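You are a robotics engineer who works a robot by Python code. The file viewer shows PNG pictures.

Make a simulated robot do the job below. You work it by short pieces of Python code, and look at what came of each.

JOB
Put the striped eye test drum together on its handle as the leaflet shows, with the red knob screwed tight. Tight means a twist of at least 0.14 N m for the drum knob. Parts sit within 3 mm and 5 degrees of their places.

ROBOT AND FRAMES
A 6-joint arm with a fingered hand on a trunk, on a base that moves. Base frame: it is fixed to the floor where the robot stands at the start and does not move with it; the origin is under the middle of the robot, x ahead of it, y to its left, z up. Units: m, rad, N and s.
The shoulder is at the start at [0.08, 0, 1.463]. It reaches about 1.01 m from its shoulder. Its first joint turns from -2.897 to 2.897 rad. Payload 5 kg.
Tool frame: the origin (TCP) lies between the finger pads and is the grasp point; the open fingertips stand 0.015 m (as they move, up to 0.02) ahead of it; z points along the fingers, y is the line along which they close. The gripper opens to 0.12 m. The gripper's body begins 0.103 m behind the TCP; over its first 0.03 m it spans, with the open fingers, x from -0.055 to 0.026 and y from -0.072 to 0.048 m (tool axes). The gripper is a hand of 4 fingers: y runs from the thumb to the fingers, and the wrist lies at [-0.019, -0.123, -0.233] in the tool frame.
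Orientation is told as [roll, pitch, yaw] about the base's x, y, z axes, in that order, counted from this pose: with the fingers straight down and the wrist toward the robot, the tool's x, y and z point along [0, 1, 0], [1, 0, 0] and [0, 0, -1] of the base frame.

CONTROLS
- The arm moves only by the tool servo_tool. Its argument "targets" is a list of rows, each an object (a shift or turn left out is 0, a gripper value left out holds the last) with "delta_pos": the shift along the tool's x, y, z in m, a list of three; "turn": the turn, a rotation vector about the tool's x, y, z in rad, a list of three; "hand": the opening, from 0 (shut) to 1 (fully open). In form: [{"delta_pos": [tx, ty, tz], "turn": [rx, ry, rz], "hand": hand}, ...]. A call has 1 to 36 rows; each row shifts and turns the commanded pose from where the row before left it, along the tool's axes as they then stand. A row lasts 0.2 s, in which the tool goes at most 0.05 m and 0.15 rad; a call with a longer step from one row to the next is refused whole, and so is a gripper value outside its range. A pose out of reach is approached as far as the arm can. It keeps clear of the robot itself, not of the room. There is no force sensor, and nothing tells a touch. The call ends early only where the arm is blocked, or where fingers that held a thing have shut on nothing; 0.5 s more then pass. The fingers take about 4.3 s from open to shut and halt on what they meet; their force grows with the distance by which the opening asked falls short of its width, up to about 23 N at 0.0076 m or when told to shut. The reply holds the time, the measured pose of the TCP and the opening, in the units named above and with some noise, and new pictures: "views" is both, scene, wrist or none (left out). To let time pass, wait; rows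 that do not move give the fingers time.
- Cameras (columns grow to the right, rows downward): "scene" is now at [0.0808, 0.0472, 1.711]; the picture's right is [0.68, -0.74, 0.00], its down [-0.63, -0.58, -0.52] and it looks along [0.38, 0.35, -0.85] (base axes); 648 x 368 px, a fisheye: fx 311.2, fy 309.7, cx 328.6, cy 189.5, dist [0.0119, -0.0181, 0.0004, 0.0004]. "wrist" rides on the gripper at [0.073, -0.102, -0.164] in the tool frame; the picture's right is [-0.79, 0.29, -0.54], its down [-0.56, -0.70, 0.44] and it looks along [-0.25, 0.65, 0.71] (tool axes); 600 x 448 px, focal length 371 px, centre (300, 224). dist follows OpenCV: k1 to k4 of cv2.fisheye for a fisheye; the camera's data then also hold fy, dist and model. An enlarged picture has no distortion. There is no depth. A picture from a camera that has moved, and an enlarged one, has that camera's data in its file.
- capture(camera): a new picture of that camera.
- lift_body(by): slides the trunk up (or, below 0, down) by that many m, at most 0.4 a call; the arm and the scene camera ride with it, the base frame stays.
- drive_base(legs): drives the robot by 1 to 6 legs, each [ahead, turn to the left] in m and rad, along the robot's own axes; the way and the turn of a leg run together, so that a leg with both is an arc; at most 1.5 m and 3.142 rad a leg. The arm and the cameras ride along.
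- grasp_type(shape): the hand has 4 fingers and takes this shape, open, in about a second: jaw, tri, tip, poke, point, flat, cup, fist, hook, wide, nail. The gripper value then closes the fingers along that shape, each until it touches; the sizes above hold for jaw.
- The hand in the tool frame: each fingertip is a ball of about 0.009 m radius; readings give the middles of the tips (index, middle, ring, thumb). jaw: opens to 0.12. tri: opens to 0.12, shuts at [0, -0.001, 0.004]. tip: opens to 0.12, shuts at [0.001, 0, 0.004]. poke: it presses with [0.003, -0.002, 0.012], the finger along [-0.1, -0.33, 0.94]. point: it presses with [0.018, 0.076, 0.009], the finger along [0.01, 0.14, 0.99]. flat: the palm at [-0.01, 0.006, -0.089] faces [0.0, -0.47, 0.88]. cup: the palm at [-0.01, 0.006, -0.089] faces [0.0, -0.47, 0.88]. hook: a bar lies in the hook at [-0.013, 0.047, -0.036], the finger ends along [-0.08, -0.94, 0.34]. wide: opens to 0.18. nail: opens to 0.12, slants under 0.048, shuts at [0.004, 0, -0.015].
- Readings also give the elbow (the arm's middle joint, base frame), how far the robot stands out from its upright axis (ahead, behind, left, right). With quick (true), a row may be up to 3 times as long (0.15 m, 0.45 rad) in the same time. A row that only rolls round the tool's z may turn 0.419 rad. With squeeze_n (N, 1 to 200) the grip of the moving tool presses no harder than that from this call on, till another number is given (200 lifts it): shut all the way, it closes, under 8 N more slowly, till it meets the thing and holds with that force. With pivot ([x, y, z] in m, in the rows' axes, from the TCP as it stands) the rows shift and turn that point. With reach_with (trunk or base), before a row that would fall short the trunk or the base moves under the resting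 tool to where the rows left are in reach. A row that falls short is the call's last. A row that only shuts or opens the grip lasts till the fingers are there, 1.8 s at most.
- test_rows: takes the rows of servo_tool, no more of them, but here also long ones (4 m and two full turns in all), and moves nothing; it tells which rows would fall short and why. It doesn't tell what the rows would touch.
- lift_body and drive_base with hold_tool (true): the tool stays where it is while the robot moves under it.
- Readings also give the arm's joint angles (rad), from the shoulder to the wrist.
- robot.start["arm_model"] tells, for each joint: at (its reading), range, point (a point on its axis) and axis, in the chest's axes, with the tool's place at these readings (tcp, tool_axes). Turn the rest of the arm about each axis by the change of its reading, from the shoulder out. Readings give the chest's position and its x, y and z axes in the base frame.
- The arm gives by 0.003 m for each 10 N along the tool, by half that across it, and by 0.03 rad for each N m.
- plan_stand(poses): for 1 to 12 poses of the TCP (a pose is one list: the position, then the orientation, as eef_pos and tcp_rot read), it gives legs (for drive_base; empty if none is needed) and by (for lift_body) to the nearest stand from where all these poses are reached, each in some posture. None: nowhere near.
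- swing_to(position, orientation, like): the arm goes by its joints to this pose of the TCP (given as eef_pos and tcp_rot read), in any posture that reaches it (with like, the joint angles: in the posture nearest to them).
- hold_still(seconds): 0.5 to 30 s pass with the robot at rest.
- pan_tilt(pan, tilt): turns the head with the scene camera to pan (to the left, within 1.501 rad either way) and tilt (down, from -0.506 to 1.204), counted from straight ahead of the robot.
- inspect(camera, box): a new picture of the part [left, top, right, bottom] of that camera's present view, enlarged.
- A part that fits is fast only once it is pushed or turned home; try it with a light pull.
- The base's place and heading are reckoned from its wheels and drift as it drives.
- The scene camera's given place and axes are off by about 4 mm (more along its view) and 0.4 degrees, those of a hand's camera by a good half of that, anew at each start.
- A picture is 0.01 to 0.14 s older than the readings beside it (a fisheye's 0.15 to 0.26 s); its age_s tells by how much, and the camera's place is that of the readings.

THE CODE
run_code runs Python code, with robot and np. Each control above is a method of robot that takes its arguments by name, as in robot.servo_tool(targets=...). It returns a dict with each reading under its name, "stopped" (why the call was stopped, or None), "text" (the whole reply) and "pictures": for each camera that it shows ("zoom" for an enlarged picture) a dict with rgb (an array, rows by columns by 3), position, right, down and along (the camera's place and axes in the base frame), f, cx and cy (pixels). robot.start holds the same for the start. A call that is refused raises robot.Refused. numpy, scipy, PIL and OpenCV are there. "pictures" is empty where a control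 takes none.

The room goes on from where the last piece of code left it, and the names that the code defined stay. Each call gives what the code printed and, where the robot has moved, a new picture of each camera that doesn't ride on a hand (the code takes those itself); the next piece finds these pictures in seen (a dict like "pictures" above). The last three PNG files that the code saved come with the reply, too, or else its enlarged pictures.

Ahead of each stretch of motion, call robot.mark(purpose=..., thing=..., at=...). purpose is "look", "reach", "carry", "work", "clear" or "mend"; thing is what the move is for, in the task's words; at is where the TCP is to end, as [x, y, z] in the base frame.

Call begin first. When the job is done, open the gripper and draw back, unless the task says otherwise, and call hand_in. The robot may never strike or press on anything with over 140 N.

Request:
begin()

```text
The code runs in /workdir/runs/start0.
clock: 0.0
eef_pos: [0.2153, 0.6826, 1.1702]
tcp_rot: [0.0, -0.001, 0.0]
gripper_width: 0.1197
shape: jaw
fingertips: [[0.0085, 0.0686, 0.0043], [-0.0139, 0.0693, 0.0048], [-0.0356, 0.0692, -0.0002], [-0.0005, -0.0691, 0.0017]]
joint angles: [-1.552, 0.948, 0.0, 1.18, -0.721, -1.997, 1.199]
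elbow: [0.0892, 0.3522, 1.2574]
trunk travel left (down, up): [-0.742, 0.098]
robot x, y, heading: [0.0012, 0.0015, 0.002]
stands out: [0.308, 0.296, 0.773, 0.338]
chest position: [-0.0002, 0.0001, 1.4621]
chest axes: [[1.0, 0.0, 0.0], [0.0, 1.0, -0.0003], [0.0, 0.0003, 1.0]]
head pan, tilt: [0.745, 1.019]
at 0 s; pictures: scene
```

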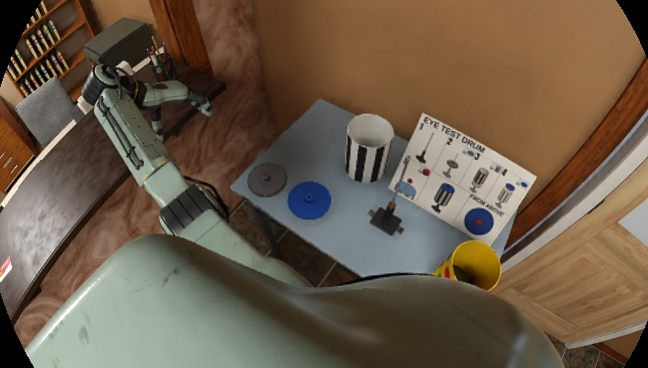

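```python
from PIL import Image
import json
print({k:v for k,v in robot.start.items() if k not in('pictures',)})
p=robot.start['pictures']['scene']; print({k:v for k,v in p.items() if k!='rgb'})
r=robot.inspect(camera='scene',box=[380,100,550,250]); z1=r['pictures']['zoom']; Image.fromarray(z1['rgb']).save('z1.png')
r=robot.inspect(camera='scene',box=[230,130,350,240]); z2=r['pictures']['zoom']; Image.fromarray(z2['rgb']).save('z2.png')
r=robot.inspect(camera='scene',box=[330,100,450,250]); z3=r['pictures']['zoom']; Image.fromarray(z3['rgb']).save('z3.png')
print({k:v for k,v in z3.items() if k!='rgb'}, z3['rgb'].shape)
```

```text
{'stopped': None, 'text': 'clock: 0.0\neef_pos: [0.2153, 0.6826, 1.1702]\ntcp_rot: [0.0, -0.001, 0.0]\ngripper_width: 0.1197\nshape: jaw\nfingertips: [[0.0085, 0.0686, 0.0043], [-0.0139, 0.0693, 0.0048], [-0.0356, 0.0692, -0.0002], [-0.0005, -0.0691, 0.0017]]\njoint angles: [-1.552, 0.948, 0.0, 1.18, -0.721, -1.997, 1.199]\nelbow: [0.0892, 0.3522, 1.2574]\ntrunk travel left (down, up): [-0.742, 0.098]\nrobot x, y, heading: [0.0012, 0.0015, 0.002]\nstands out: [0.308, 0.296, 0.773, 0.338]\nchest position: [-0.0002, 0.0001, 1.4621]\nchest axes: [[1.0, 0.0, 0.0], [0.0, 1.0, -0.0003], [0.0, 0.0003, 1.0]]\nhead pan, tilt: [0.745, 1.019]', 'clock': 0.0, 'eef_pos': [0.2153, 0.6826, 1.1702], 'tcp_rot': [0.0, -0.001, 0.0], 'gripper_width': 0.1197, 'shape': 'jaw', 'fingertips': [[0.0085, 0.0686, 0.0043], [-0.0139, 0.0693, 0.0048], [-0.0356, 0.0692, -0.0002], [-0.0005, -0.0691, 0.0017]], 'joint angles': [-1.552, 0.948, 0.0, 1.18, -0.721, -1.997, 1.199], 'elbow': [0.0892, 0.3522, 1.2574], 'trunk travel left (down, up)': [-0.742, 0.098], 'robot x, y, heading': [0.0012, 0.0015, 0.002], 'stands out': [0.308, 0.296, 0.773, 0.338], 'chest position': [-0.0002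, 0.0001, 1.4621], 'chest axes': [[1.0, 0.0, 0.0], [0.0, 1.0, -0.0003], [0.0, 0.0003, 1.0]], 'head pan, tilt': [0.745, 1.019], 'arm_model': {'at': [-1.55125, 0.94789, 0.0, 1.18037, -0.72134, -1.99578, 1.19834], 'range': [[-2.86234, 2.86234], [-1.15192, 2.16421], [0.0, 0.0], [0.03491, 2.56563], [-2.86234, 2.86234], [-2.00713, 2.00713], [-3.00197, 3.00197]], 'point': [[0.0799, -0.0004, 0.1051], [0.0799, -0.0004, 0.0001], [0.0819, 0.0988, -0.0712], [0.0869, 0.3528, -0.2059], [0.0891, 0.4656, -0.1812], [0.0929, 0.6617, -0.0589], [0.135, 0.6617, -0.1148]], 'axis': [[0.0, 0.0003, -1.0], [0.9998, -0.0196, 0.0], [0.0, 0.0, 0.0], [0.9998, -0.0196, 0.0], [0.0166, 0.8483, 0.5292], [0.7439, -0.3641, 0.5603], [0.6017, 0.0003, -0.7987]], 'slides': [False, False, False, False, False, False, False], 'tcp': [0.2158, 0.6812, -0.2919], 'tool_axes': [[0.0, 1.0, 0.0004], [1.0, 0.0, -0.0001], [-0.0001, 0.0004, -1.0]]}}
{'position': array([0.0808, 0.0472, 1.711 ]), 'right': array([ 6.778e-01, -7.352e-01,  2.000e-04]), 'down': array([-0.6265, -0.5778, -0.5231]), 'along': array([ 0.3847,  0.3545, -0.8523]), 'f': 311.2, 'cx': 328.6, 'cy': 189.5, 'fy': 309.7, 'dist': array([ 0.0119, -0.0181,  0.0004,  0.0004]), 'model': 'fisheye', 'age_s': 0.241}
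{'position': array([0.0808, 0.0472, 1.711 ]), 'right': array([ 6.778e-01, -7.352e-01,  2.000e-04]), 'down': array([-0.6265, -0.5778, -0.5231]), 'along': array([ 0.3847,  0.3545, -0.8523]), 'f': 1242.9, 'cx': 58.2, 'cy': 389.1, 'age_s': 0.241} (648, 648, 3)
at 0 s; pictures: z1.png, z2.png, z3.png
```

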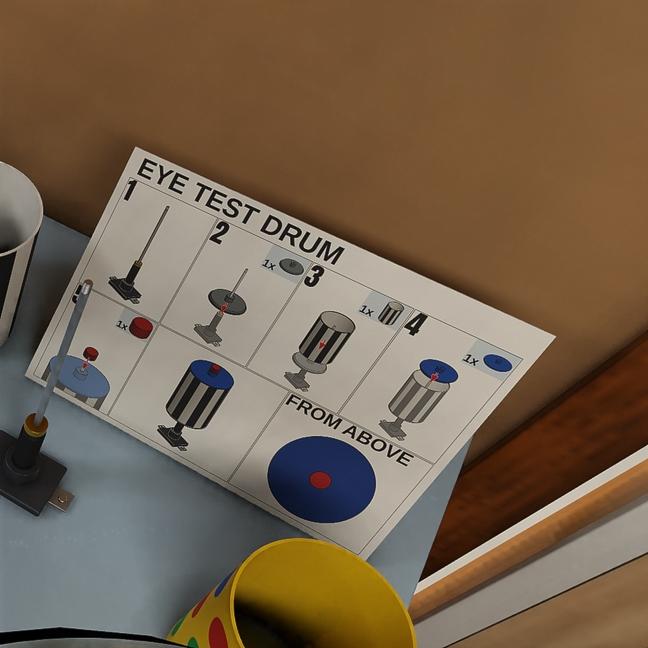

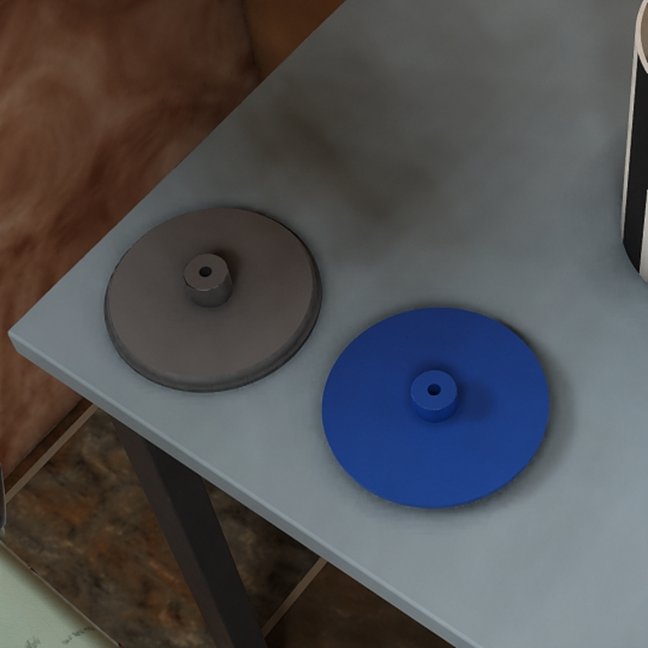

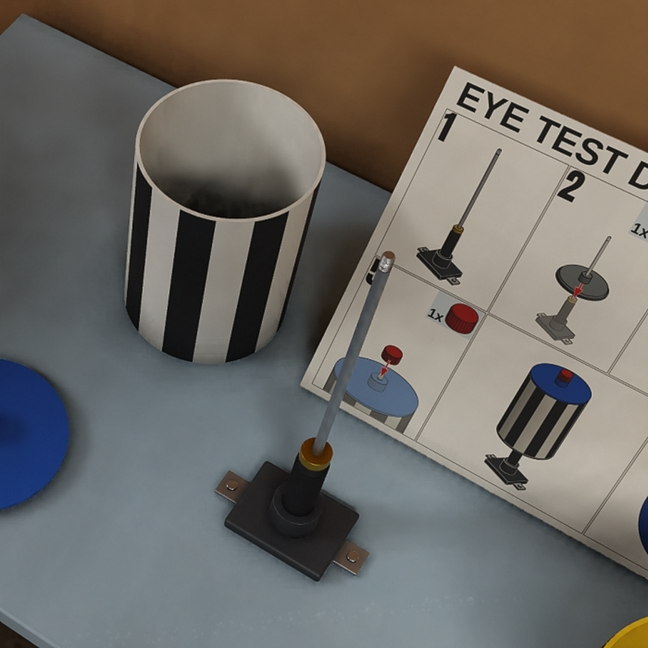

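```python
def zoom(box,name,cam='scene'):
    r=robot.inspect(camera=cam,box=box); z=r['pictures']['zoom']; Image.fromarray(z['rgb']).save(name); return z
za=zoom([405,110,480,190],'z1.png')
zb=zoom([460,140,540,220],'z2.png')
zc=zoom([380,160,470,230],'z3.png')
```

```text
at 0 s; pictures: z1.png, z2.png, z3.png
```

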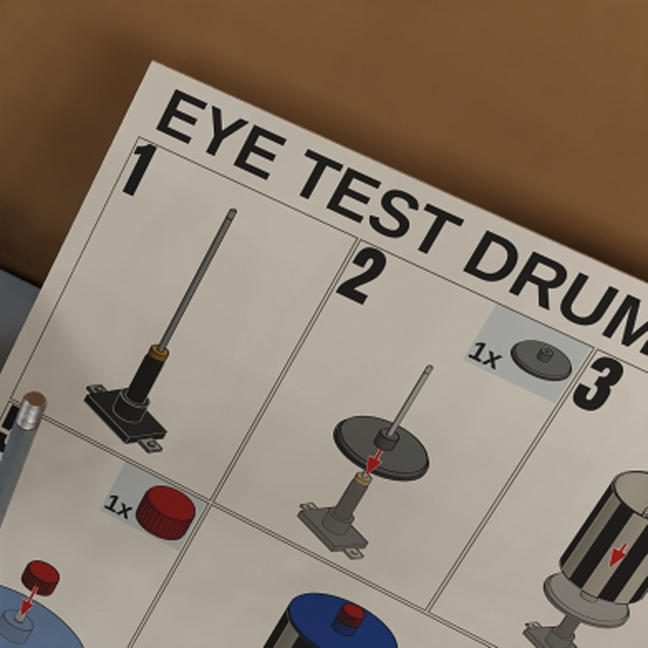

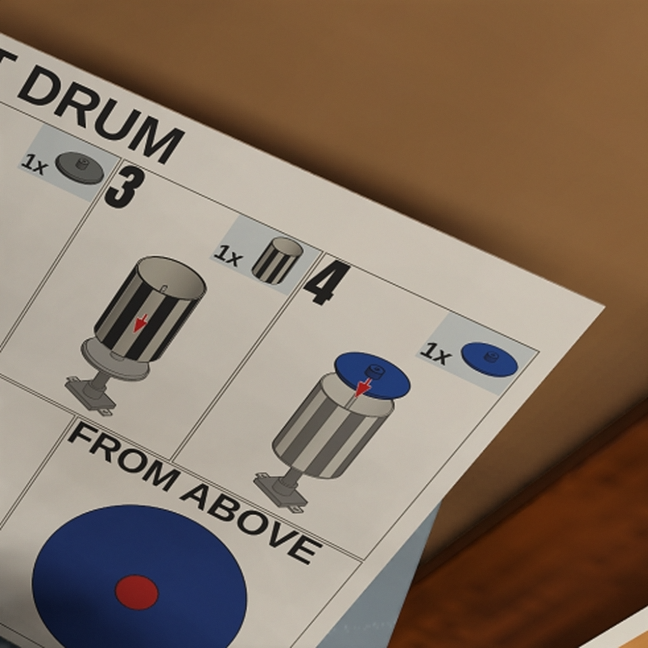

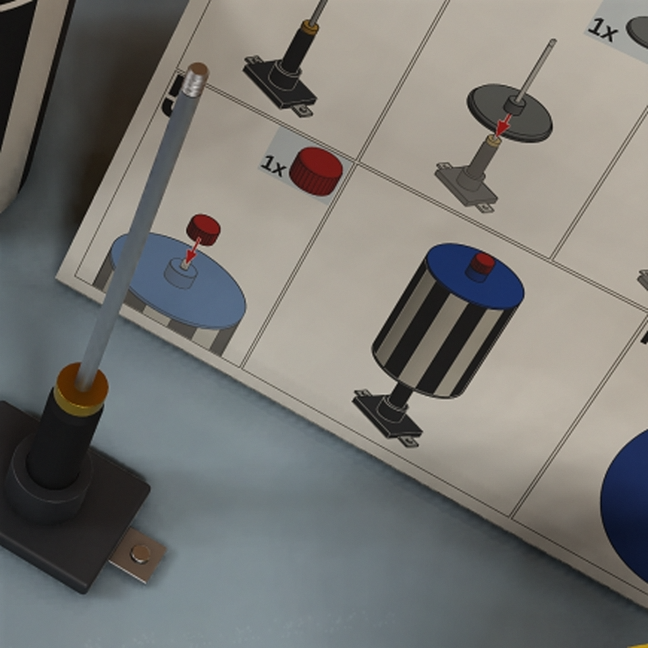

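```python
zd=zoom([400,210,520,310],'z1.png')
r=robot.capture(camera='wrist'); w=r['pictures']['wrist']; Image.fromarray(w['rgb']).save('z2.png')
r=robot.capture(camera='scene'); s0=r['pictures']['scene']; Image.fromarray(s0['rgb']).resize((1296,736),Image.LANCZOS).save('z3.png')
```

```text
at 0 s; pictures: z1.png, z2.png, z3.png
```

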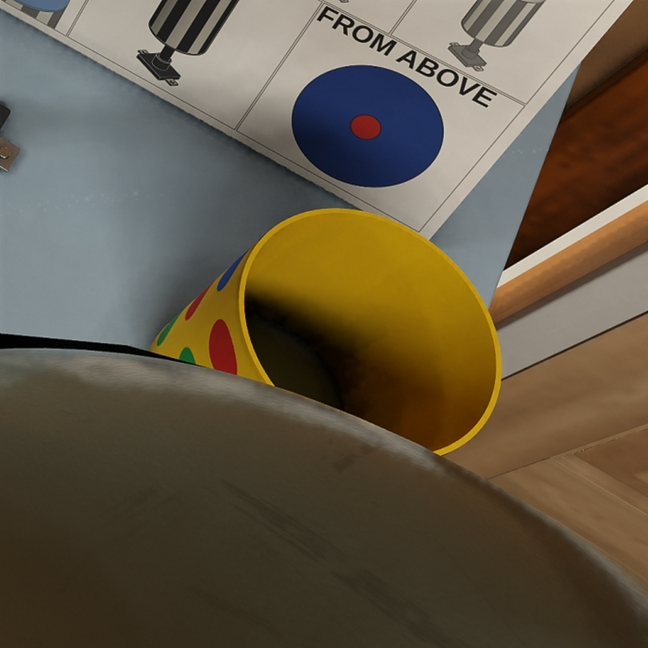

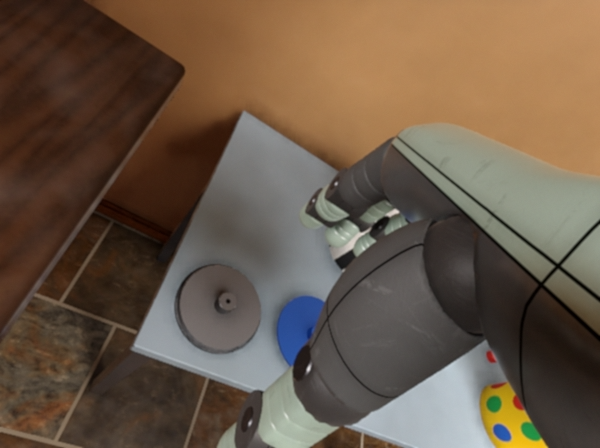

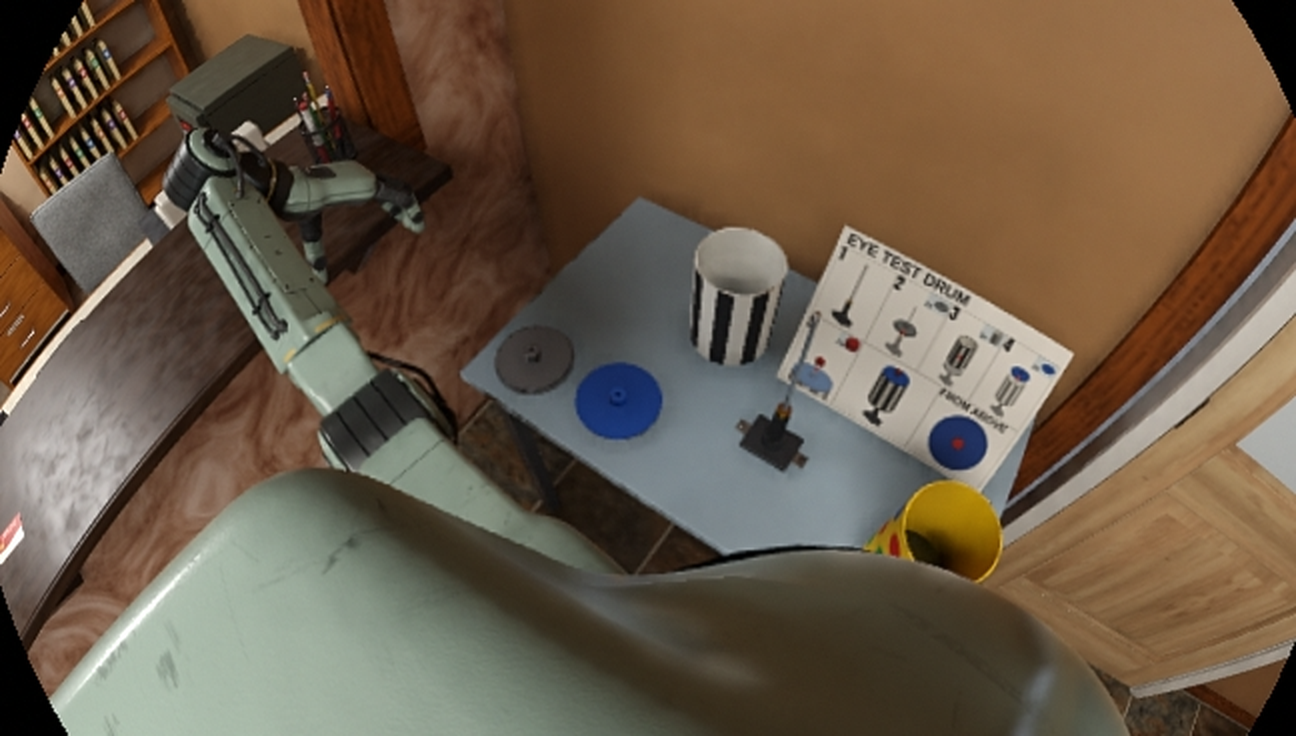

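```python
print({k:v for k,v in w.items() if k!='rgb'})
wa=zoom([450,320,570,440],'z1.png','wrist')
wb=zoom([165,255,275,365],'z2.png','wrist')
wc=zoom([100,90,400,390],'z3.png','wrist')
for z in (wa,wb,wc): print({k:v for k,v in z.items() if k!='rgb'}, z['rgb'].shape)
```

```text
{'position': array([0.1143, 0.7552, 1.3339]), 'right': array([ 0.287 , -0.7903,  0.5414]), 'down': array([-0.701 , -0.5585, -0.4435]), 'along': array([ 0.6528, -0.2523, -0.7143]), 'f': 370.9, 'cx': 300.0, 'cy': 224.0, 'age_s': 0.104}
{'position': array([0.1143, 0.7552, 1.3339]), 'right': array([ 0.287 , -0.7903,  0.5414]), 'down': array([-0.701 , -0.5585, -0.4435]), 'along': array([ 0.6528, -0.2523, -0.7143]), 'f': 1384.6, 'cx': -484.0, 'cy': -358.4, 'age_s': 0.104} (448, 600, 3)
{'position': array([0.1143, 0.7552, 1.3339]), 'right': array([ 0.287 , -0.7903,  0.5414]), 'down': array([-0.701 , -0.5585, -0.4435]), 'along': array([ 0.6528, -0.2523, -0.7143]), 'f': 1510.4, 'cx': 625.8, 'cy': -126.3, 'age_s': 0.104} (448, 600, 3)
{'position': array([0.1143, 0.7552, 1.3339]), 'right': array([ 0.287 , -0.7903,  0.5414]), 'down': array([-0.701 , -0.5585, -0.4435]), 'along': array([ 0.6528, -0.2523, -0.7143]), 'f': 553.8, 'cx': 374.7, 'cy': 200.1, 'age_s': 0.104} (448, 600, 3)
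at 0 s; pictures: z1.png, z2.png, z3.png
```

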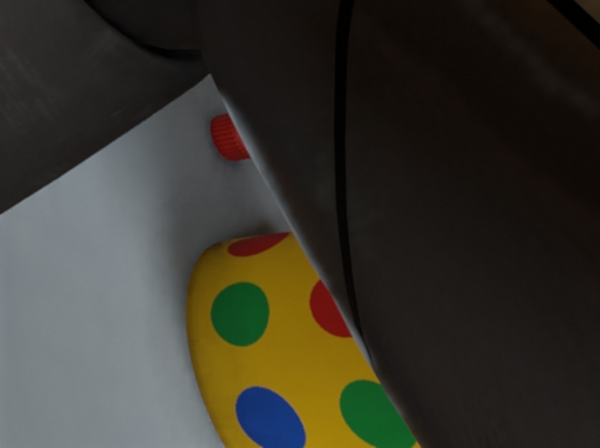

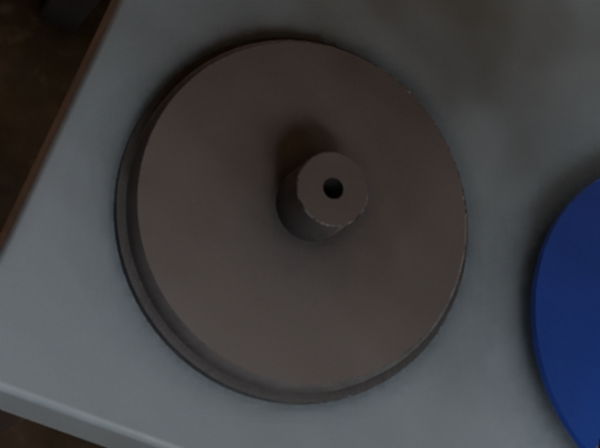

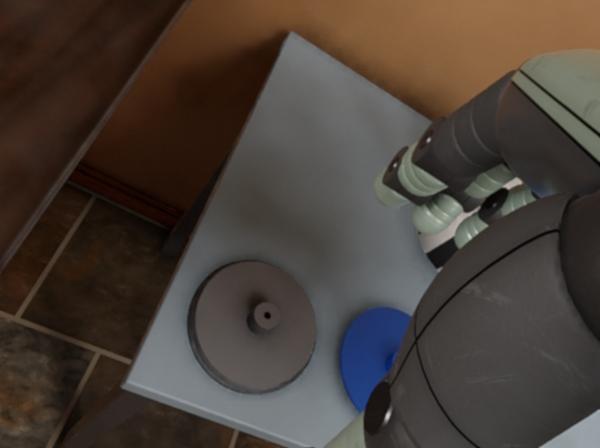

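```python
import cv2
from scipy.spatial.transform import Rotation as Rot
from scipy.optimize import least_squares
np.set_printoptions(precision=4,suppress=True)
def ray(p,u,v):
    if p.get('model')=='fisheye':
        K=np.array([[p['f'],0,p['cx']],[0,p['fy'],p['cy']],[0,0,1.]])
        x,y=cv2.fisheye.undistortPoints(np.array([[[u,v]]],float),K,np.array(p['dist'],float))[0,0]
    else:
        x=(u-p['cx'])/p['f']; y=(v-p['cy'])/p['f']
    d=np.array(p['right'])*x+np.array(p['down'])*y+np.array(p['along'])
    return np.array(p['position'],float),d/np.linalg.norm(d)
def proj(p,X):
    X=np.atleast_2d(X)-np.array(p['position'])
    c=np.stack([X@p['right'],X@p['down'],X@p['along']],1)
    if p.get('model')=='fisheye':
        r=np.hypot(c[:,0],c[:,1]); th=np.arctan2(r,c[:,2]); k=p['dist']
        td=th*(1+k[0]*th**2+k[1]*th**4+k[2]*th**6+k[3]*th**8)
        return np.stack([p['cx']+p['f']*td*c[:,0]/r,p['cy']+p['fy']*td*c[:,1]/r],1)
    return np.stack([p['cx']+p['f']*c[:,0]/c[:,2],p['cy']+p['f']*c[:,1]/c[:,2]],1)
def tri(*obs):
    A=np.zeros((3,3));b=np.zeros(3);rs=[ray(*o) for o in obs]
    for o,d in rs:
        M=np.eye(3)-np.outer(d,d);A+=M;b+=M@o
    X=np.linalg.solve(A,b)
    return X,[round(float(np.linalg.norm(np.cross(X-o,d))),4) for o,d in rs]
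def onz(p,u,v,z):
    o,d=ray(p,u,v); return o+d*(z-o[2])/d[2]
print('grey hole',tri((z2,205,271.5),(wb,333,188)))
print('table corner',tri((z2,9,333),(wc,125,383)))
print('table far corner',tri((z3,23,15),(wc,291,31)))
```

```text
grey hole (array([0.3805, 0.6301, 0.8032]), [0.0031, 0.0031])
table corner (array([0.267 , 0.7142, 0.7675]), [0.003, 0.003])
table far corner (array([0.8285, 0.7894, 0.7665]), [0.0047, 0.0047])
at 0 s; pictures: none, as the robot has not moved
```

```python
zt=0.766
print('grey rim',[onz(z2,*q,zt+.004) for q in [(105,305),(322,290),(225,207),(200,392)]])
print('grey hub top',[onz(z2,*q,0.803) for q in [(184,273),(227,270)]])
print('blue rim',[onz(z2,*q,zt+.016) for q in [(322,408),(550,405),(440,308),(435,507)]])
print('blue hub',[onz(z2,*q,0.803) for q in [(411,390),(457,390),(434,389)]])
print('stand screws',[onz(z3,*q,zt+.004) for q in [(232,484),(353,556)]])
print('stand plate',[onz(z3,*q,zt+.014) for q in [(224,522),(318,577),(359,513),(267,461)]])
for z in (0.85,0.87,0.89,0.91): print('collar',z,onz(z3,316,452,z))
for z in (1.05,1.08,1.1,1.12,1.14): print('tip',z,onz(z3,387,257,z))
print('drum bottom',[onz(z3,*q,zt) for q in [(126,305),(205,362),(284,325)]])
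for z in (0.93,0.95,0.97,0.99): print('drum top',z,[onz(z3,*q,z) for q in [(135,150),(326,150),(225,79),(230,220)]])
for z in (0.95,0.97): print('yellow top',z,[onz(zd,*q,z) for q in [(239,295),(501,370),(335,208),(440,455)]])
print('yellow bottom',onz(wa,188,310,zt), onz(zd,152,345,zt))
print('knob',onz(wa,228,137,zt+.008))
print('leaflet', onz(z1,25,375,zt),onz(z1,365,560,zt))
print('table', onz(z1,474,432,zt),onz(z1,412,600,zt), onz(z2,450,640,zt))
```

```text
grey rim [array([0.329 , 0.6826, 0.77  ]), array([0.4399, 0.5808, 0.77  ]), array([0.4419, 0.6848, 0.77  ]), array([0.3276, 0.5811, 0.77  ])]
grey hub top [array([0.3733, 0.6411, 0.803 ]), array([0.3947, 0.6215, 0.803 ])]
blue rim [array([0.371 , 0.5059, 0.782 ]), array([0.4747, 0.3968, 0.782 ]), array([0.4799, 0.5038, 0.782 ]), array([0.37  , 0.4003, 0.782 ])]
blue hub [array([0.4128, 0.4628, 0.803 ]), array([0.4331, 0.4409, 0.803 ]), array([0.4235, 0.4524, 0.803 ])]
stand screws [array([0.536 , 0.2661, 0.77  ]), array([0.5514, 0.1518, 0.77  ])]
stand plate [array([0.4992, 0.2467, 0.78  ]), array([0.5123, 0.1606, 0.78  ]), array([0.5814, 0.1697, 0.78  ]), array([0.5685, 0.2556, 0.78  ])]
collar 0.85 [0.5644 0.2165 0.85  ]
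collar 0.87 [0.5532 0.2125 0.87  ]
collar 0.89 [0.542  0.2086 0.89  ]
collar 0.91 [0.5307 0.2047 0.91  ]
tip 1.05 [0.604  0.2309 1.05  ]
tip 1.08 [0.5803 0.2226 1.08  ]
tip 1.1 [0.5644 0.217  1.1   ]
tip 1.12 [0.5486 0.2115 1.12  ]
tip 1.14 [0.5328 0.2059 1.14  ]
drum bottom [array([0.6176, 0.4561, 0.766 ]), array([0.6185, 0.3622, 0.766 ]), array([0.6993, 0.3343, 0.766 ])]
drum top 0.93 [array([0.6493, 0.4838, 0.93  ]), array([0.7575, 0.3665, 0.93  ]), array([0.7646, 0.48  , 0.93  ]), array([0.6444, 0.3786, 0.93  ])]
drum top 0.95 [array([0.6347, 0.4726, 0.95  ]), array([0.7402, 0.3583, 0.95  ]), array([0.7471, 0.4689, 0.95  ]), array([0.6299, 0.3702, 0.95  ])]
drum top 0.97 [array([0.6201, 0.4615, 0.97  ]), array([0.7229, 0.3501, 0.97  ]), array([0.7296, 0.4579, 0.97  ]), array([0.6155, 0.3617, 0.97  ])]
drum top 0.99 [array([0.6056, 0.4503, 0.99  ]), array([0.7055, 0.3419, 0.99  ]), array([0.7121, 0.4468, 0.99  ]), array([0.6011, 0.3532, 0.99  ])]
yellow top 0.95 [array([ 0.4814, -0.0313,  0.95  ]), array([ 0.5474, -0.1704,  0.95  ]), array([ 0.5737, -0.0474,  0.95  ]), array([ 0.4768, -0.1655,  0.95  ])]
yellow top 0.97 [array([ 0.4709, -0.0292,  0.97  ]), array([ 0.5351, -0.1647,  0.97  ]), array([ 0.5608, -0.0449,  0.97  ]), array([ 0.4663, -0.1599,  0.97  ])]
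yellow bottom [ 0.5014 -0.0173  0.766 ] [ 0.4999 -0.0218  0.766 ]
knob [ 0.6318 -0.0532  0.774 ]
leaflet [0.6578 0.2844 0.766 ] [ 0.7191 -0.1368  0.766 ]
table [ 0.9581 -0.1598  0.766 ] [ 0.7112 -0.1946  0.766 ] [0.3163 0.3358 0.766 ]
at 0 s; pictures: none, as the robot has not moved
```

```python
am=robot.start['arm_model']
Q0=np.array(am['at']);RNG=np.array(am['range']);PT=np.array(am['point']);AX=np.array(am['axis'])
TCP0=np.array(am['tcp']);TA0=np.array(am['tool_axes']).T
R0=np.array([[0,1,0],[1,0,0],[0,0,-1.]]).T
def Rof(rpy): return Rot.from_euler('xyz',rpy).as_matrix()@R0
def rpyof(R): return Rot.from_matrix(R@R0.T).as_euler('xyz')
IDX=[0,1,3,4,5,6]
def rv(a,t):
    a=a/np.linalg.norm(a);K=np.array([[0,-a[2],a[1]],[a[2],0,-a[0]],[-a[1],a[0],0]]);return np.eye(3)+np.sin(t)*K+(1-np.cos(t))*K@K
def fk(q,full=False):
    R=np.eye(3);t=np.zeros(3);pts=[];axs=[]
    for i in IDX:
        pts.append(R@PT[i]+t);axs.append(R@AX[i])
        Ri=rv(AX[i],q[i]-Q0[i]);ti=PT[i]-Ri@PT[i]
        t=R@ti+t;R=R@Ri
    if full: return R@TCP0+t,R@TA0,np.array(pts),np.array(axs)
    return R@TCP0+t,R@TA0
def ik(p,R,q0,chest=np.array([0,0,1.4621]),it=60):
    q=np.array(q0,float);p=np.array(p)-chest
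    for k in range(it):
        pp,RR,pts,axs=fk(q,True)
        e=np.r_[p-pp,0.3*Rot.from_matrix(R@RR.T).as_rotvec()]
        if np.linalg.norm(e)<1e-5:break
        J=np.vstack([np.cross(axs,pp-pts).T,0.3*axs.T])
        dq=J.T@np.linalg.solve(J@J.T+1e-5*np.eye(6),e)
        m=np.abs(dq).max()
        if m>0.4:dq*=0.4/m
        q[IDX]+=dq
    ok=np.linalg.norm(e)<1e-3
    mar=np.minimum(q-RNG[:,0],RNG[:,1]-q)[IDX].min()
    return q,ok,mar
places={'grey':[.383,.632,.79],'blue':[.4235,.452,.79],'drum':[.672,.406,.95],'rodtop':[.542,.209,1.18],'rodlow':[.542,.209,.92],'drumhigh':[.542,.209,1.33],'knob':[.632,-.053,.775]}
for cz in (1.56,1.4621,1.36,1.26,1.16):
    print('chest',cz)
    for n,p in places.items():
        s=''
        for yaw in np.arange(-180,181,15):
            best=-9
            az=np.arctan2(p[1],p[0]-.08)
            for q5 in (-1,0,1):
                q,ok,mar=ik(p,Rof([0,0,np.radians(yaw)]),[-az,.9,0,1.1,q5,-1.5,-q5*1.5],np.array([0,0,cz]),30)
                if ok:best=max(best,mar)
            s+='#' if best>.15 else '+' if best>0 else '.'
        print('%9s'%n,s[:12],s[12],s[13:])
```

```text
chest 1.56
     grey ............ . ............
     blue ...........# # #######.....
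     drum ...........# # #####.......
   rodtop ...........+ # ###++.......
   rodlow #+.++++##### # ############
 drumhigh ............ . ............
     knob .......##### # ###.........
chest 1.4621
     grey ............ . .#####......
     blue ........#### # #########...
     drum .........### # ######......
   rodtop ............ . ............
   rodlow ........+### # #######+....
 drumhigh ............ . ............
     knob .....####### # ######......
chest 1.36
     grey ...........# # ########....
     blue #.....++++## # ############
     drum ........#### # #######.....
   rodtop ............ . ............
   rodlow .........++# # #####+......
 drumhigh ............ . ............
     knob ..++++###### # ########....
chest 1.26
     grey ..........## # #########...
     blue ..........+# # ########++..
     drum ........++## # ########....
   rodtop ............ . ............
   rodlow ............ + ++++........
 drumhigh ............ . ............
     knob ......+##### # ####++......
chest 1.16
     grey .........+++ # ##########..
     blue ............ + +#####++....
     drum .......+..++ + ######++....
   rodtop ............ . ............
   rodlow ............ . ............
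 drumhigh ............ . ............
     knob ........+### # ##++........
at 0 s; pictures: none, as the robot has not moved
```

```python
print('counter corner',tri((w,184,69),(s0,226,85.5)))
Xc=tri((w,184,69),(s0,226,85.5))[0]
for q in [(165,139),(128,168),(80,215),(40,265),(5,320)]: print(onz(s0,*q,Xc[2]))
print(onz(w,0,335,Xc[2]),onz(w,80,0,Xc[2]))
g0=zoom([238,150,298,210],'z1.png'); b0=zoom([280,170,340,230],'z2.png'); r0=zoom([360,150,440,240],'z3.png')
r0t=zoom([378,135,438,195],'r0t.png'); r0b=zoom([357,185,417,245],'r0b.png'); d0=zoom([330,108,410,188],'d0.png')
for n,z in (('z1.png',g0),('z2.png',b0),('z3.png',r0)): Image.fromarray(z['rgb']).save(n)
```

```text
counter corner (array([0.4371, 0.8415, 1.0719]), [0.0011, 0.0011])
[0.1669 0.7974 1.0719]
[0.0225 0.7996 1.0719]
[-0.1866  0.7866  1.0719]
[-0.4004  0.7606  1.0719]
[-0.659   0.7262  1.0719]
[0.1573 0.8    1.0719] [0.4236 0.9442 1.0719]
at 0 s; pictures: z1.png, z2.png, z3.png
```

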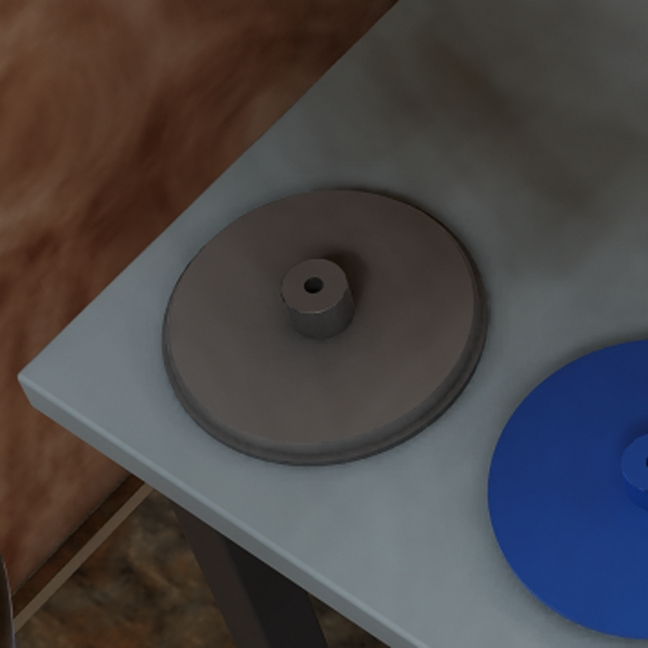

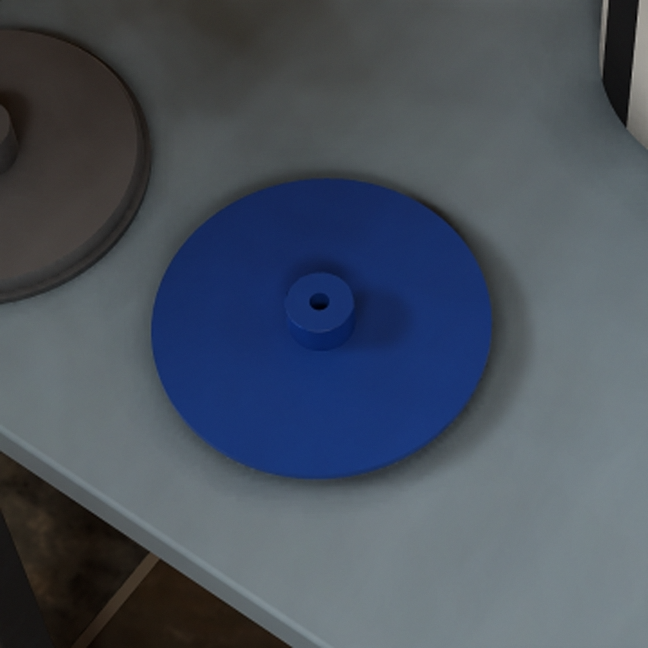

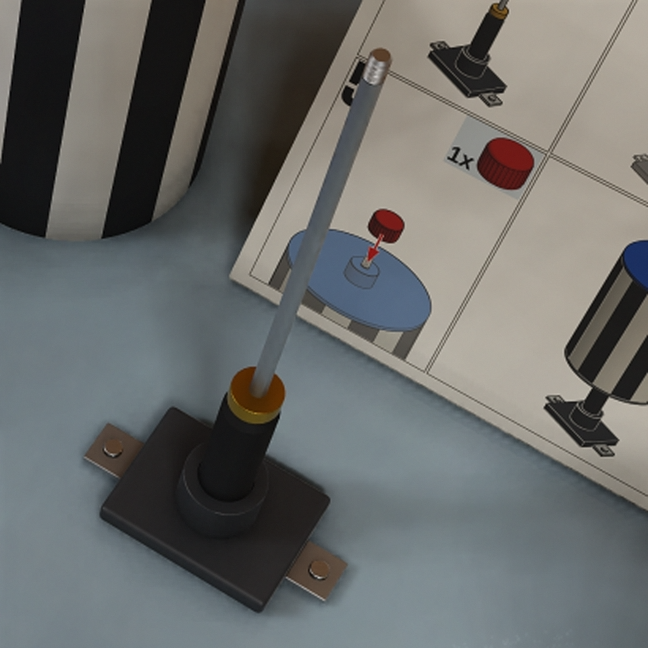

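```python
def Rg(yaw,tilt=0,pitch=0):
    # tilt>0: world up leans to tool +x ; pitch>0: fingers lean toward tool +y
    return Rot.from_euler('z',np.radians(yaw)).as_matrix()@R0@Rot.from_euler('x',-np.radians(pitch)).as_matrix()@Rot.from_euler('y',np.radians(tilt)).as_matrix()
print(Rg(0,30).T@[0,0,1], Rg(0,0,20)[:,2], g0['f'],b0['f'],r0['f'])
def feas(p,R,ch):
    best=-9;bq=None
    wv=np.array(p)+R@np.array([-0.019,-0.123,-0.233])-ch
    az=np.arctan2(wv[1],wv[0]-.08)
    for q5 in (-1,0,1):
        q,ok,mar=ik(p,R,[-az,.9,0,1.1,q5,-1.5,-q5*1.5],ch,25)
        if ok and mar>best:best=mar;bq=q
        if best>.15:break
    return best,bq
places={'grey30':([.383,.632,.795],30),'rodtop30':([.542,.209,1.18],30),'rodlow30':([.542,.209,.92],30),'blue':([.4235,.452,.79],0),'drum':([.672,.406,.94],0),'drumhigh':([.542,.209,1.32],0),'rodtop':([.542,.209,1.17],0),'screw':([.542,.209,1.13],0),'knob':([.632,-.053,.775],0)}
for bx in (0,-.12,-.2):
  for cz in (1.555,1.4621,1.36,1.26):
    print('base',bx,'chest',cz)
    for n,(p,t) in places.items():
        s=''
        for yaw in np.arange(-150,151,15):
            best,_=feas(p,Rg(yaw,t),np.array([bx,0,cz]))
            s+='#' if best>.15 else '+' if best>0 else '.'
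        print('%9s'%n,s[:10],s[10],s[11:])
```

```text
[ 0.5    0.    -0.866] [ 0.342   0.     -0.9397] 2417.3 2417.3 2120.4
base 0 chest 1.555
   grey30 .......... . ..........
 rodtop30 ......+### # ##++......
 rodlow30 ..+####### # ######....
     blue .........# # #######...
     drum .........# # #####.....
 drumhigh .......... . ..........
   rodtop ........++ # ###++.....
    screw ........+# # ####++....
     knob .....##### # ###.......
base 0 chest 1.4621
   grey30 .........# # ####......
 rodtop30 .......+++ + ++........
 rodlow30 ....+##### # #####+++..
     blue ......#### # #########.
     drum .......### # ######....
 drumhigh .......... . ..........
   rodtop .......... . ..........
    screw .......... + ++++......
     knob ...####### # ######....
base 0 chest 1.36
   grey30 .......### # #####.....
 rodtop30 .......... . ..........
 rodlow30 .....+#### # ###++.....
     blue ....++++## # ##########
     drum ......#### # #######...
 drumhigh .......... . ..........
   rodtop .......... . ..........
    screw .......... . ..........
     knob ++++###### # ########..
base 0 chest 1.26
   grey30 ......#### # ######....
 rodtop30 .......... . ..........
 rodlow30 ......+### # ##+.......
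     blue ........+# # ########++
     drum ......++## # ########..
 drumhigh .......... . ..........
   rodtop .......... . ..........
    screw .......... . ..........
     knob ....+##### # ####++....
base -0.12 chest 1.555
   grey30 .......... . ..........
 rodtop30 ....+##### # ####++....
 rodlow30 ...+###### # ###.......
     blue .......... . .##.......
     drum .......... . ..........
 drumhigh .......... . +++.......
   rodtop .......+## # #####++...
    screw ......+### # ######++..
     knob .......... . ..........
base -0.12 chest 1.4621
   grey30 .......... # #.........
 rodtop30 .....++### # ##++......
 rodlow30 ..+####### # ####......
     blue ........## # ######....
     drum .......... . ..........
 drumhigh .......... . ..........
   rodtop ........++ + +++++.....
    screw .......++# # ####++....
     knob ......#### # ##........
base -0.12 chest 1.36
   grey30 ........## # ###.......
 rodtop30 ........++ + +++.......
 rodlow30 ...++##### # #####.....
     blue ......#### # ########..
     drum .........# # ####......
 drumhigh .......... . ..........
   rodtop .......... . ..........
    screw .......... . +++.......
     knob ....###### # ####......
base -0.12 chest 1.26
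   grey30 .......### # ####......
 rodtop30 .......... . ..........
 rodlow30 .....+#### # ###+++....
     blue .....+++## # ##########
     drum .........# # ####......
 drumhigh .......... . ..........
   rodtop .......... . ..........
    screw .......... . ..........
     knob ...####### # #####.....
base -0.2 chest 1.555
   grey30 .......... . ..........
 rodtop30 ..++###### # ####......
 rodlow30 .....##### # #.........
     blue .......... . ..........
     drum .......... . ..........
 drumhigh .......+++ # ####++++..
   rodtop ....++#### # #######...
    screw ....###### # #######...
     knob .......... . ..........
base -0.2 chest 1.4621
   grey30 .......... . ..........
 rodtop30 ....+##### # ####......
 rodlow30 ....###### # ##........
     blue .......... # ####......
     drum .......... . ..........
 drumhigh .........+ + +++++.....
   rodtop ......++## # #####++#..
    screw ......+### # #######...
     knob .......... . ..........
base -0.2 chest 1.36
   grey30 .........# # ##........
 rodtop30 .....+++## # ###+......
 rodlow30 ...####### # ###.......
     blue ........## # ######....
     drum .......... . ..........
 drumhigh .......... . ..........
   rodtop ........++ + ++++++.+..
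    screw .......+++ # ###+++++..
     knob .......### # #.........
base -0.2 chest 1.26
   grey30 ........## # ###.......
 rodtop30 ........++ + ++++......
 rodlow30 ...++##### # ####......
     blue .......### # #######...
     drum .......... . ..........
 drumhigh .......... . .....+....
   rodtop .......... . ..........
    screw .......... + +++++.....
     knob .....##### # ###.......
at 0 s; pictures: none, as the robot has not moved
```

```python
for bx in (0,-.06):
  for t in (30,40,50,60):
    print('base',bx,'tilt',t)
    for n,p in {'drum':[.672,.406,.94],'drumhigh':[.542,.209,1.325],'drumlow':[.542,.209,1.06]}.items():
        s=''
        for yaw in np.arange(-150,91,10):
            best,_=feas(p,Rg(yaw,t),np.array([bx,0,1.555]))
            s+='#' if best>.15 else '+' if best>0 else '.'
        print('%9s'%n,s[:15],s[15],s[16:])
```

```text
base 0 tilt 30
     drum .........###### # ###......
 drumhigh ............... . .........
  drumlow ......+######## # #######++
base 0 tilt 40
     drum .........###### # ###......
 drumhigh ..........+++++ + +++......
  drumlow .....++######## # ######+++
base 0 tilt 50
     drum .........###### # ##.......
 drumhigh .......++++++++ # ##++.....
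  drumlow .....+######### # ######+++
base 0 tilt 60
     drum ..........##### # #........
 drumhigh ......+##++++++ # ###++....
  drumlow ....+########## # ######+..
base -0.06 tilt 30
     drum ...........#### # #........
 drumhigh ............+++ + +++......
  drumlow .....++######## # ########+
base -0.06 tilt 40
     drum ..........##### # #........
 drumhigh ........++++### # #+++.....
  drumlow ....++######### # ########.
base -0.06 tilt 50
     drum ..........##### # .........
 drumhigh ......++####### # ###++....
  drumlow .+..+########## # ######+..
base -0.06 tilt 60
     drum ...........#### . .........
 drumhigh .....+######### # ####+....
  drumlow ....+########## # #####....
at 0 s; pictures: none, as the robot has not moved
```

```python
robot.mark(purpose='reach',thing='grey disc',at=[0.382,0.631,0.795])
st=robot.grasp_type(shape='tip'); print(st['text'])
h1=zoom([130,50,240,160],'z1.png')
r=robot.capture(camera='wrist'); w1=r['pictures']['wrist']; Image.fromarray(w1['rgb']).save('z2.png')
print(r['text'])
```

```text
clock: 0.9
eef_pos: [0.2151, 0.6826, 1.1702]
tcp_rot: [0.0, -0.001, 0.0]
gripper_width: 0.1158
shape: tip
fingertips: [[-0.0005, 0.0627, 0.0055], [-0.0122, -0.0041, -0.0506], [-0.0337, -0.0089, -0.0648], [-0.0001, -0.0689, 0.002]]
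joint angles: [-1.552, 0.948, 0.0, 1.18, -0.721, -1.997, 1.199]
elbow: [0.0892, 0.3522, 1.2574]
trunk travel left (down, up): [-0.742, 0.098]
robot x, y, heading: [0.0012, 0.0015, 0.002]
stands out: [0.296, 0.296, 0.773, 0.338]
chest position: [-0.0004, 0.0001, 1.4621]
chest axes: [[1.0, 0.0, 0.0001], [0.0, 1.0, -0.0003], [-0.0001, 0.0003, 1.0]]
head pan, tilt: [0.745, 1.019]
taken
at 1 s; pictures: scene, z1.png, z2.png
```

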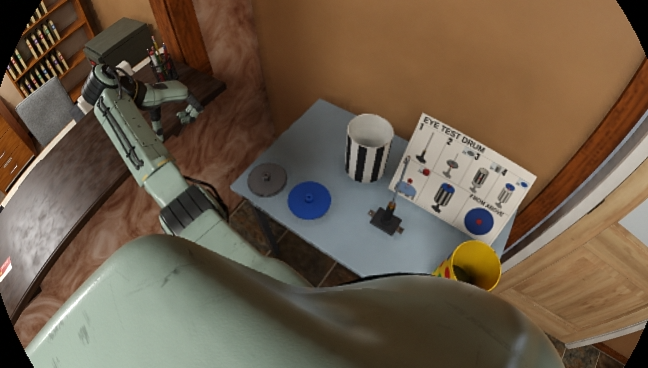

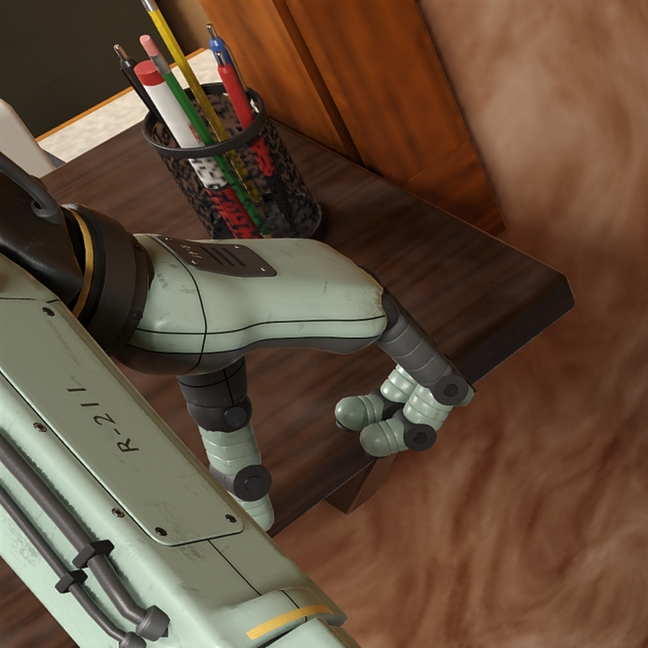

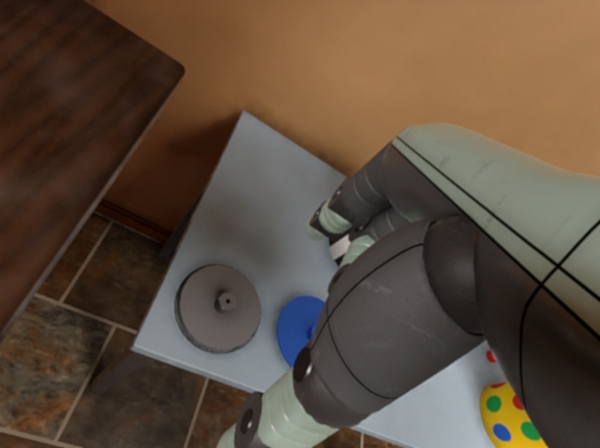

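```python
from scipy.interpolate import CubicSpline
from scipy.spatial.transform import Slerp
class S: pass
S.p=np.array([0.2152,0.6826,1.1702]);S.R=Rof([0,-0.0005,0]);S.h=1.0;S.st=st
def meas(st=None):
    st=st or S.st; return np.array(st['eef_pos']),Rof(st['tcp_rot'])
def mkrows(poses,hands=None):
    p,R=S.p.copy(),S.R.copy();rows=[]
    for i,(pn,Rn) in enumerate(poses):
        row={'delta_pos':[float(x) for x in R.T@(pn-p)],'turn':[float(x) for x in Rot.from_matrix(R.T@Rn).as_rotvec()]}
        if hands is not None and hands[i] is not None: row['hand']=float(hands[i])
        rows.append(row);p,R=pn,Rn
    return rows
def path(wps,v=0.04,wv=0.12,blend=0.04,ease=True):
    # wps: list of (p,R); corners rounded by blend
    P=[S.p]+[np.array(a[0],float) for a in wps];Rs=[S.R]+[a[1] for a in wps]
    L=[max(np.linalg.norm(P[i+1]-P[i])/v,Rot.from_matrix(Rs[i].T@Rs[i+1]).magnitude()/wv,1e-3) for i in range(len(P)-1)]
    T=np.r_[0,np.cumsum(L)];sl=Slerp(T,Rot.from_matrix(np.array(Rs)));P=np.array(P)
    lin=lambda t:np.array([np.interp(t,T,P[:,k]) for k in range(3)])
    def at(t):
        for i in range(1,len(T)-1):
            b=min(blend/v,L[i-1]/2,L[i]/2)
            if abs(t-T[i])<b:
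                u=(t-T[i]+b)/(2*b)
                ra=Rot.from_matrix(Rs[i]).inv()*sl(T[i]-b);rb=Rot.from_matrix(Rs[i]).inv()*sl(T[i]+b)
                return (1-u)**2*lin(T[i]-b)+2*u*(1-u)*P[i]+u*u*lin(T[i]+b),Rs[i]@Rot.from_rotvec((1-u)**2*ra.as_rotvec()+u*u*rb.as_rotvec()).as_matrix()
        return lin(t),sl(min(t,T[-1])).as_matrix()
    n=int(np.ceil(T[-1]-1e-6))
    wgt=np.ones(max(n,1))
    if ease and T[-1]>1.5:
        n=max(int(np.ceil(T[-1]-2.1)),0);wgt=np.r_[.35,.7,np.ones(n),.7,.35]
    ts=np.cumsum(wgt)/wgt.sum()*T[-1]
    return [at(t) for t in ts]
def brief(st):
    print('t',st['clock'],'stopped',st['stopped'],'pos',st['eef_pos'],'rot',st['tcp_rot'],'w',st['gripper_width'],'chest',st['chest position'])
    p,R=meas(st);print(' err',(p-S.p)*1000,'mm',Rot.from_matrix(R@S.R.T).as_rotvec(),'q',st['joint angles']);print(' tips',st['fingertips'])
def run(poses,hand=None,hands=None,quiet=False,**kw):
    if hand is not None and hands is None: hands=[hand]*len(poses)
    rows=mkrows(poses,hands)
    st=robot.servo_tool(targets=rows,**kw);S.st=st
    S.p,S.R=poses[-1][0].copy(),poses[-1][1].copy()
    if hands is not None: S.h=hands[-1]
    if not quiet: brief(st)
    if st['stopped']: print(st['text']); S.p,S.R=meas(st)
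    return st
def test(poses):
    r=robot.test_rows(targets=mkrows(poses));print(len(poses),r['text'])
def snap(name=None,cam='wrist'):
    p=robot.capture(camera=cam)['pictures'][cam];p['st']=S.st
    if name: Image.fromarray(p['rgb']).save(name)
    return p
def ony(p,u,v,y):
    o,d=ray(p,u,v); return o+d*(y-o[1])/d[1]
for q,x in [((450,390),-.044),((420,437),-.044),((352,412),-.034),((390,320),-.046),((470,395),-.02)]: print(S.R.T@(ony(h1,*q,S.p[1]+x)-S.p))
RG=Rg(25,30)
ps=path([([0.36,0.635,1.02],Rg(20,25)),([0.381,0.630,0.875],RG)],blend=0.08)
test(ps); test(path([([0.381,0.630,0.795],RG)],v=.2,wv=1))
```

```text
[-0.044   0.0439 -0.0496]
[-0.044   0.017  -0.0335]
[-0.034  -0.0055 -0.0615]
[-0.046   0.0319 -0.106 ]
[-0.02    0.0604 -0.0195]
11 every row is in reach
fingertips at the last pose, as now bent (base frame): [[0.438, 0.658, 0.871], [0.393, 0.595, 0.913], [0.4, 0.57, 0.914], [0.318, 0.6, 0.874]]
4 every row is in reach
fingertips at the last pose, as now bent (base frame): [[0.437, 0.658, 0.791], [0.393, 0.595, 0.833], [0.4, 0.571, 0.834], [0.318, 0.6, 0.794]]
at 1 s; pictures: scene
```

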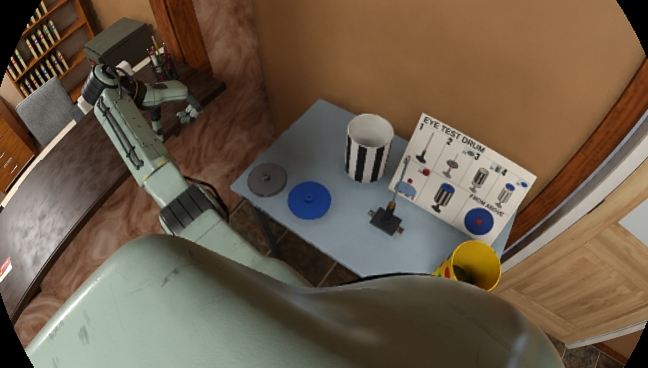

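```python
ps=path([([0.36,0.635,1.02],Rg(20,25)),([0.380,0.630,0.860],RG)],blend=0.08)
run(ps,hand=0.45)
w2=snap('z1.png')
c=proj(w2,[0.381,0.630,0.803])[0];print(c)
w2z=zoom([c[0]-50,c[1]-50,c[0]+50,c[1]+50],'z2.png','wrist')
g1=zoom([225,125,315,215],'z3.png')
```

```text
t 3.8 stopped None pos [0.3807, 0.6296, 0.8608] rot [0.525, -0.003, 0.441] w 0.0516 chest [-0.0003, -0.0001, 1.4621]
 err [ 0.7 -0.4  0.8] mm [ 0.0025 -0.0021  0.0047] q [-1.075, 0.356, 0.0, 1.204, -0.054, -0.75, 0.838]
 tips [[0.0003, 0.0357, 0.0053], [-0.0125, -0.0042, -0.0563], [-0.0332, -0.0074, -0.0646], [0.0007, -0.0369, 0.0039]]
[290.3654 348.4115]
at 4 s; pictures: scene, z1.png, z2.png, z3.png
```

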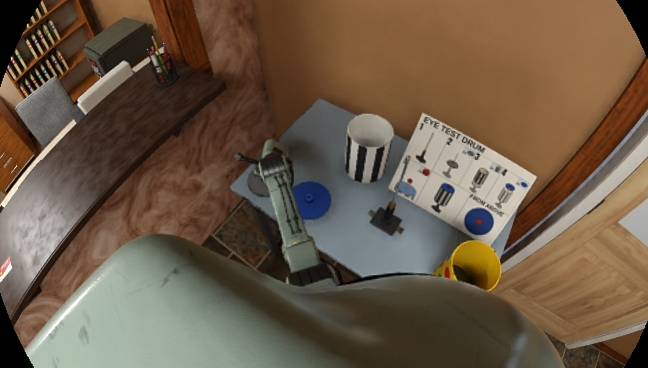

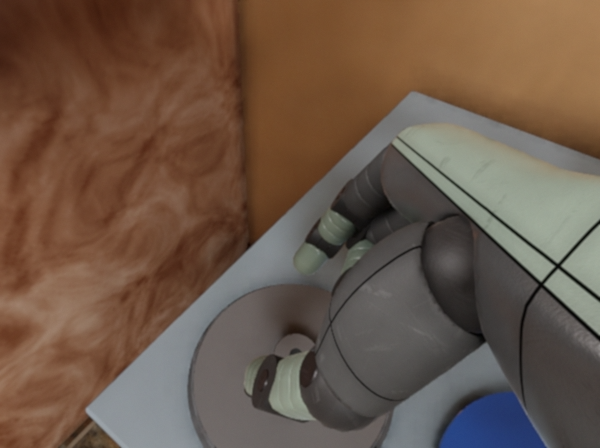

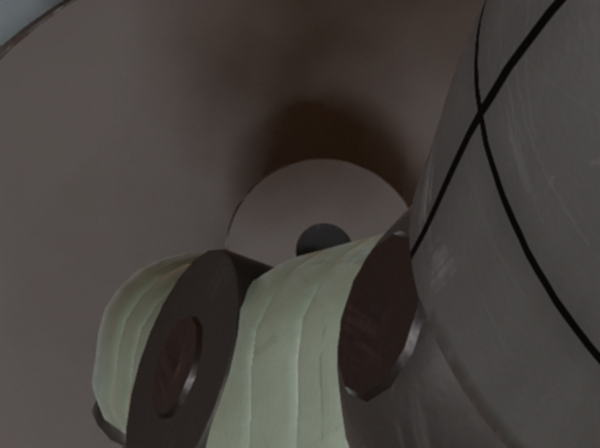

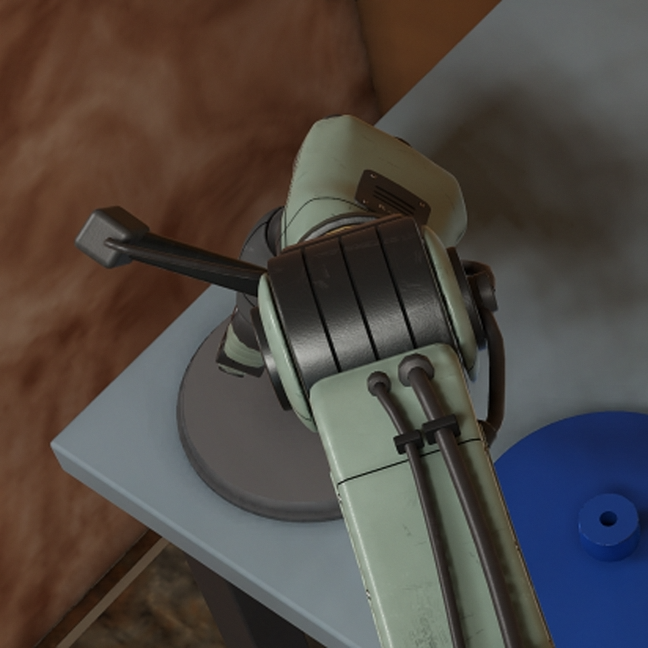

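```python
def zat(X,cam,size,name='tmp.png',ref=None):
    ref=ref or snap(None,cam);c=proj(ref,X)[0];H,W=ref['rgb'].shape[:2]
    l=min(max(c[0]-size/2,0),W-size);t=min(max(c[1]-size/2,0),H-size)
    z=zoom([float(l),float(t),float(l+size),float(t+size)],name,cam);z['st']=S.st;return z
def crops(items,name,half=30,sc=6,cols=4,gain=1.6):
    ims=[]
    for p,(u,v) in items:
        u=int(round(u));v=int(round(v))
        im=Image.fromarray(p['rgb']).crop((u-half,v-half,u+half,v+half)).resize((2*half*sc,2*half*sc),Image.BICUBIC)
        a=np.clip(np.array(im)*gain,0,255).astype(np.uint8);m=half*sc
        for k in range(-half,half+1,10):
            for j in range(-half,half+1,10): cv2.circle(a,(m+k*sc,m+j*sc),1,(255,255,0),-1)
        cv2.drawMarker(a,(m,m),(255,0,0),cv2.MARKER_CROSS,10,1)
        cv2.putText(a,f'{u},{v}',(3,14),0,.5,(0,255,0),1);ims.append(a)
    while len(ims)%cols: ims.append(ims[0]*0)
    Image.fromarray(np.vstack([np.hstack(ims[i:i+cols]) for i in range(0,len(ims),cols)])).save(name)
C1=np.array([0.267,0.7142,0.7675]);C2=np.array([0.8285,0.7894,0.7665])
w2a=zat(C1,'wrist',80);w2b=zat(C2,'wrist',80);s1b=zat(C2,'scene',60)
crops([(w2a,proj(w2a,onz(w2,85,410,.767))[0]),(w2b,proj(w2b,onz(w2,412,91,.767))[0]),(s1b,proj(s1b,onz(z3,23,15,.767))[0]),(g0,(18,378)),(wc,(125,383)),(wc,(291,31)),(g0,(314,286)),(wb,(333,188))],'z1.png',half=25)
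```

```text
at 4 s; pictures: tmp.png, z1.png
```

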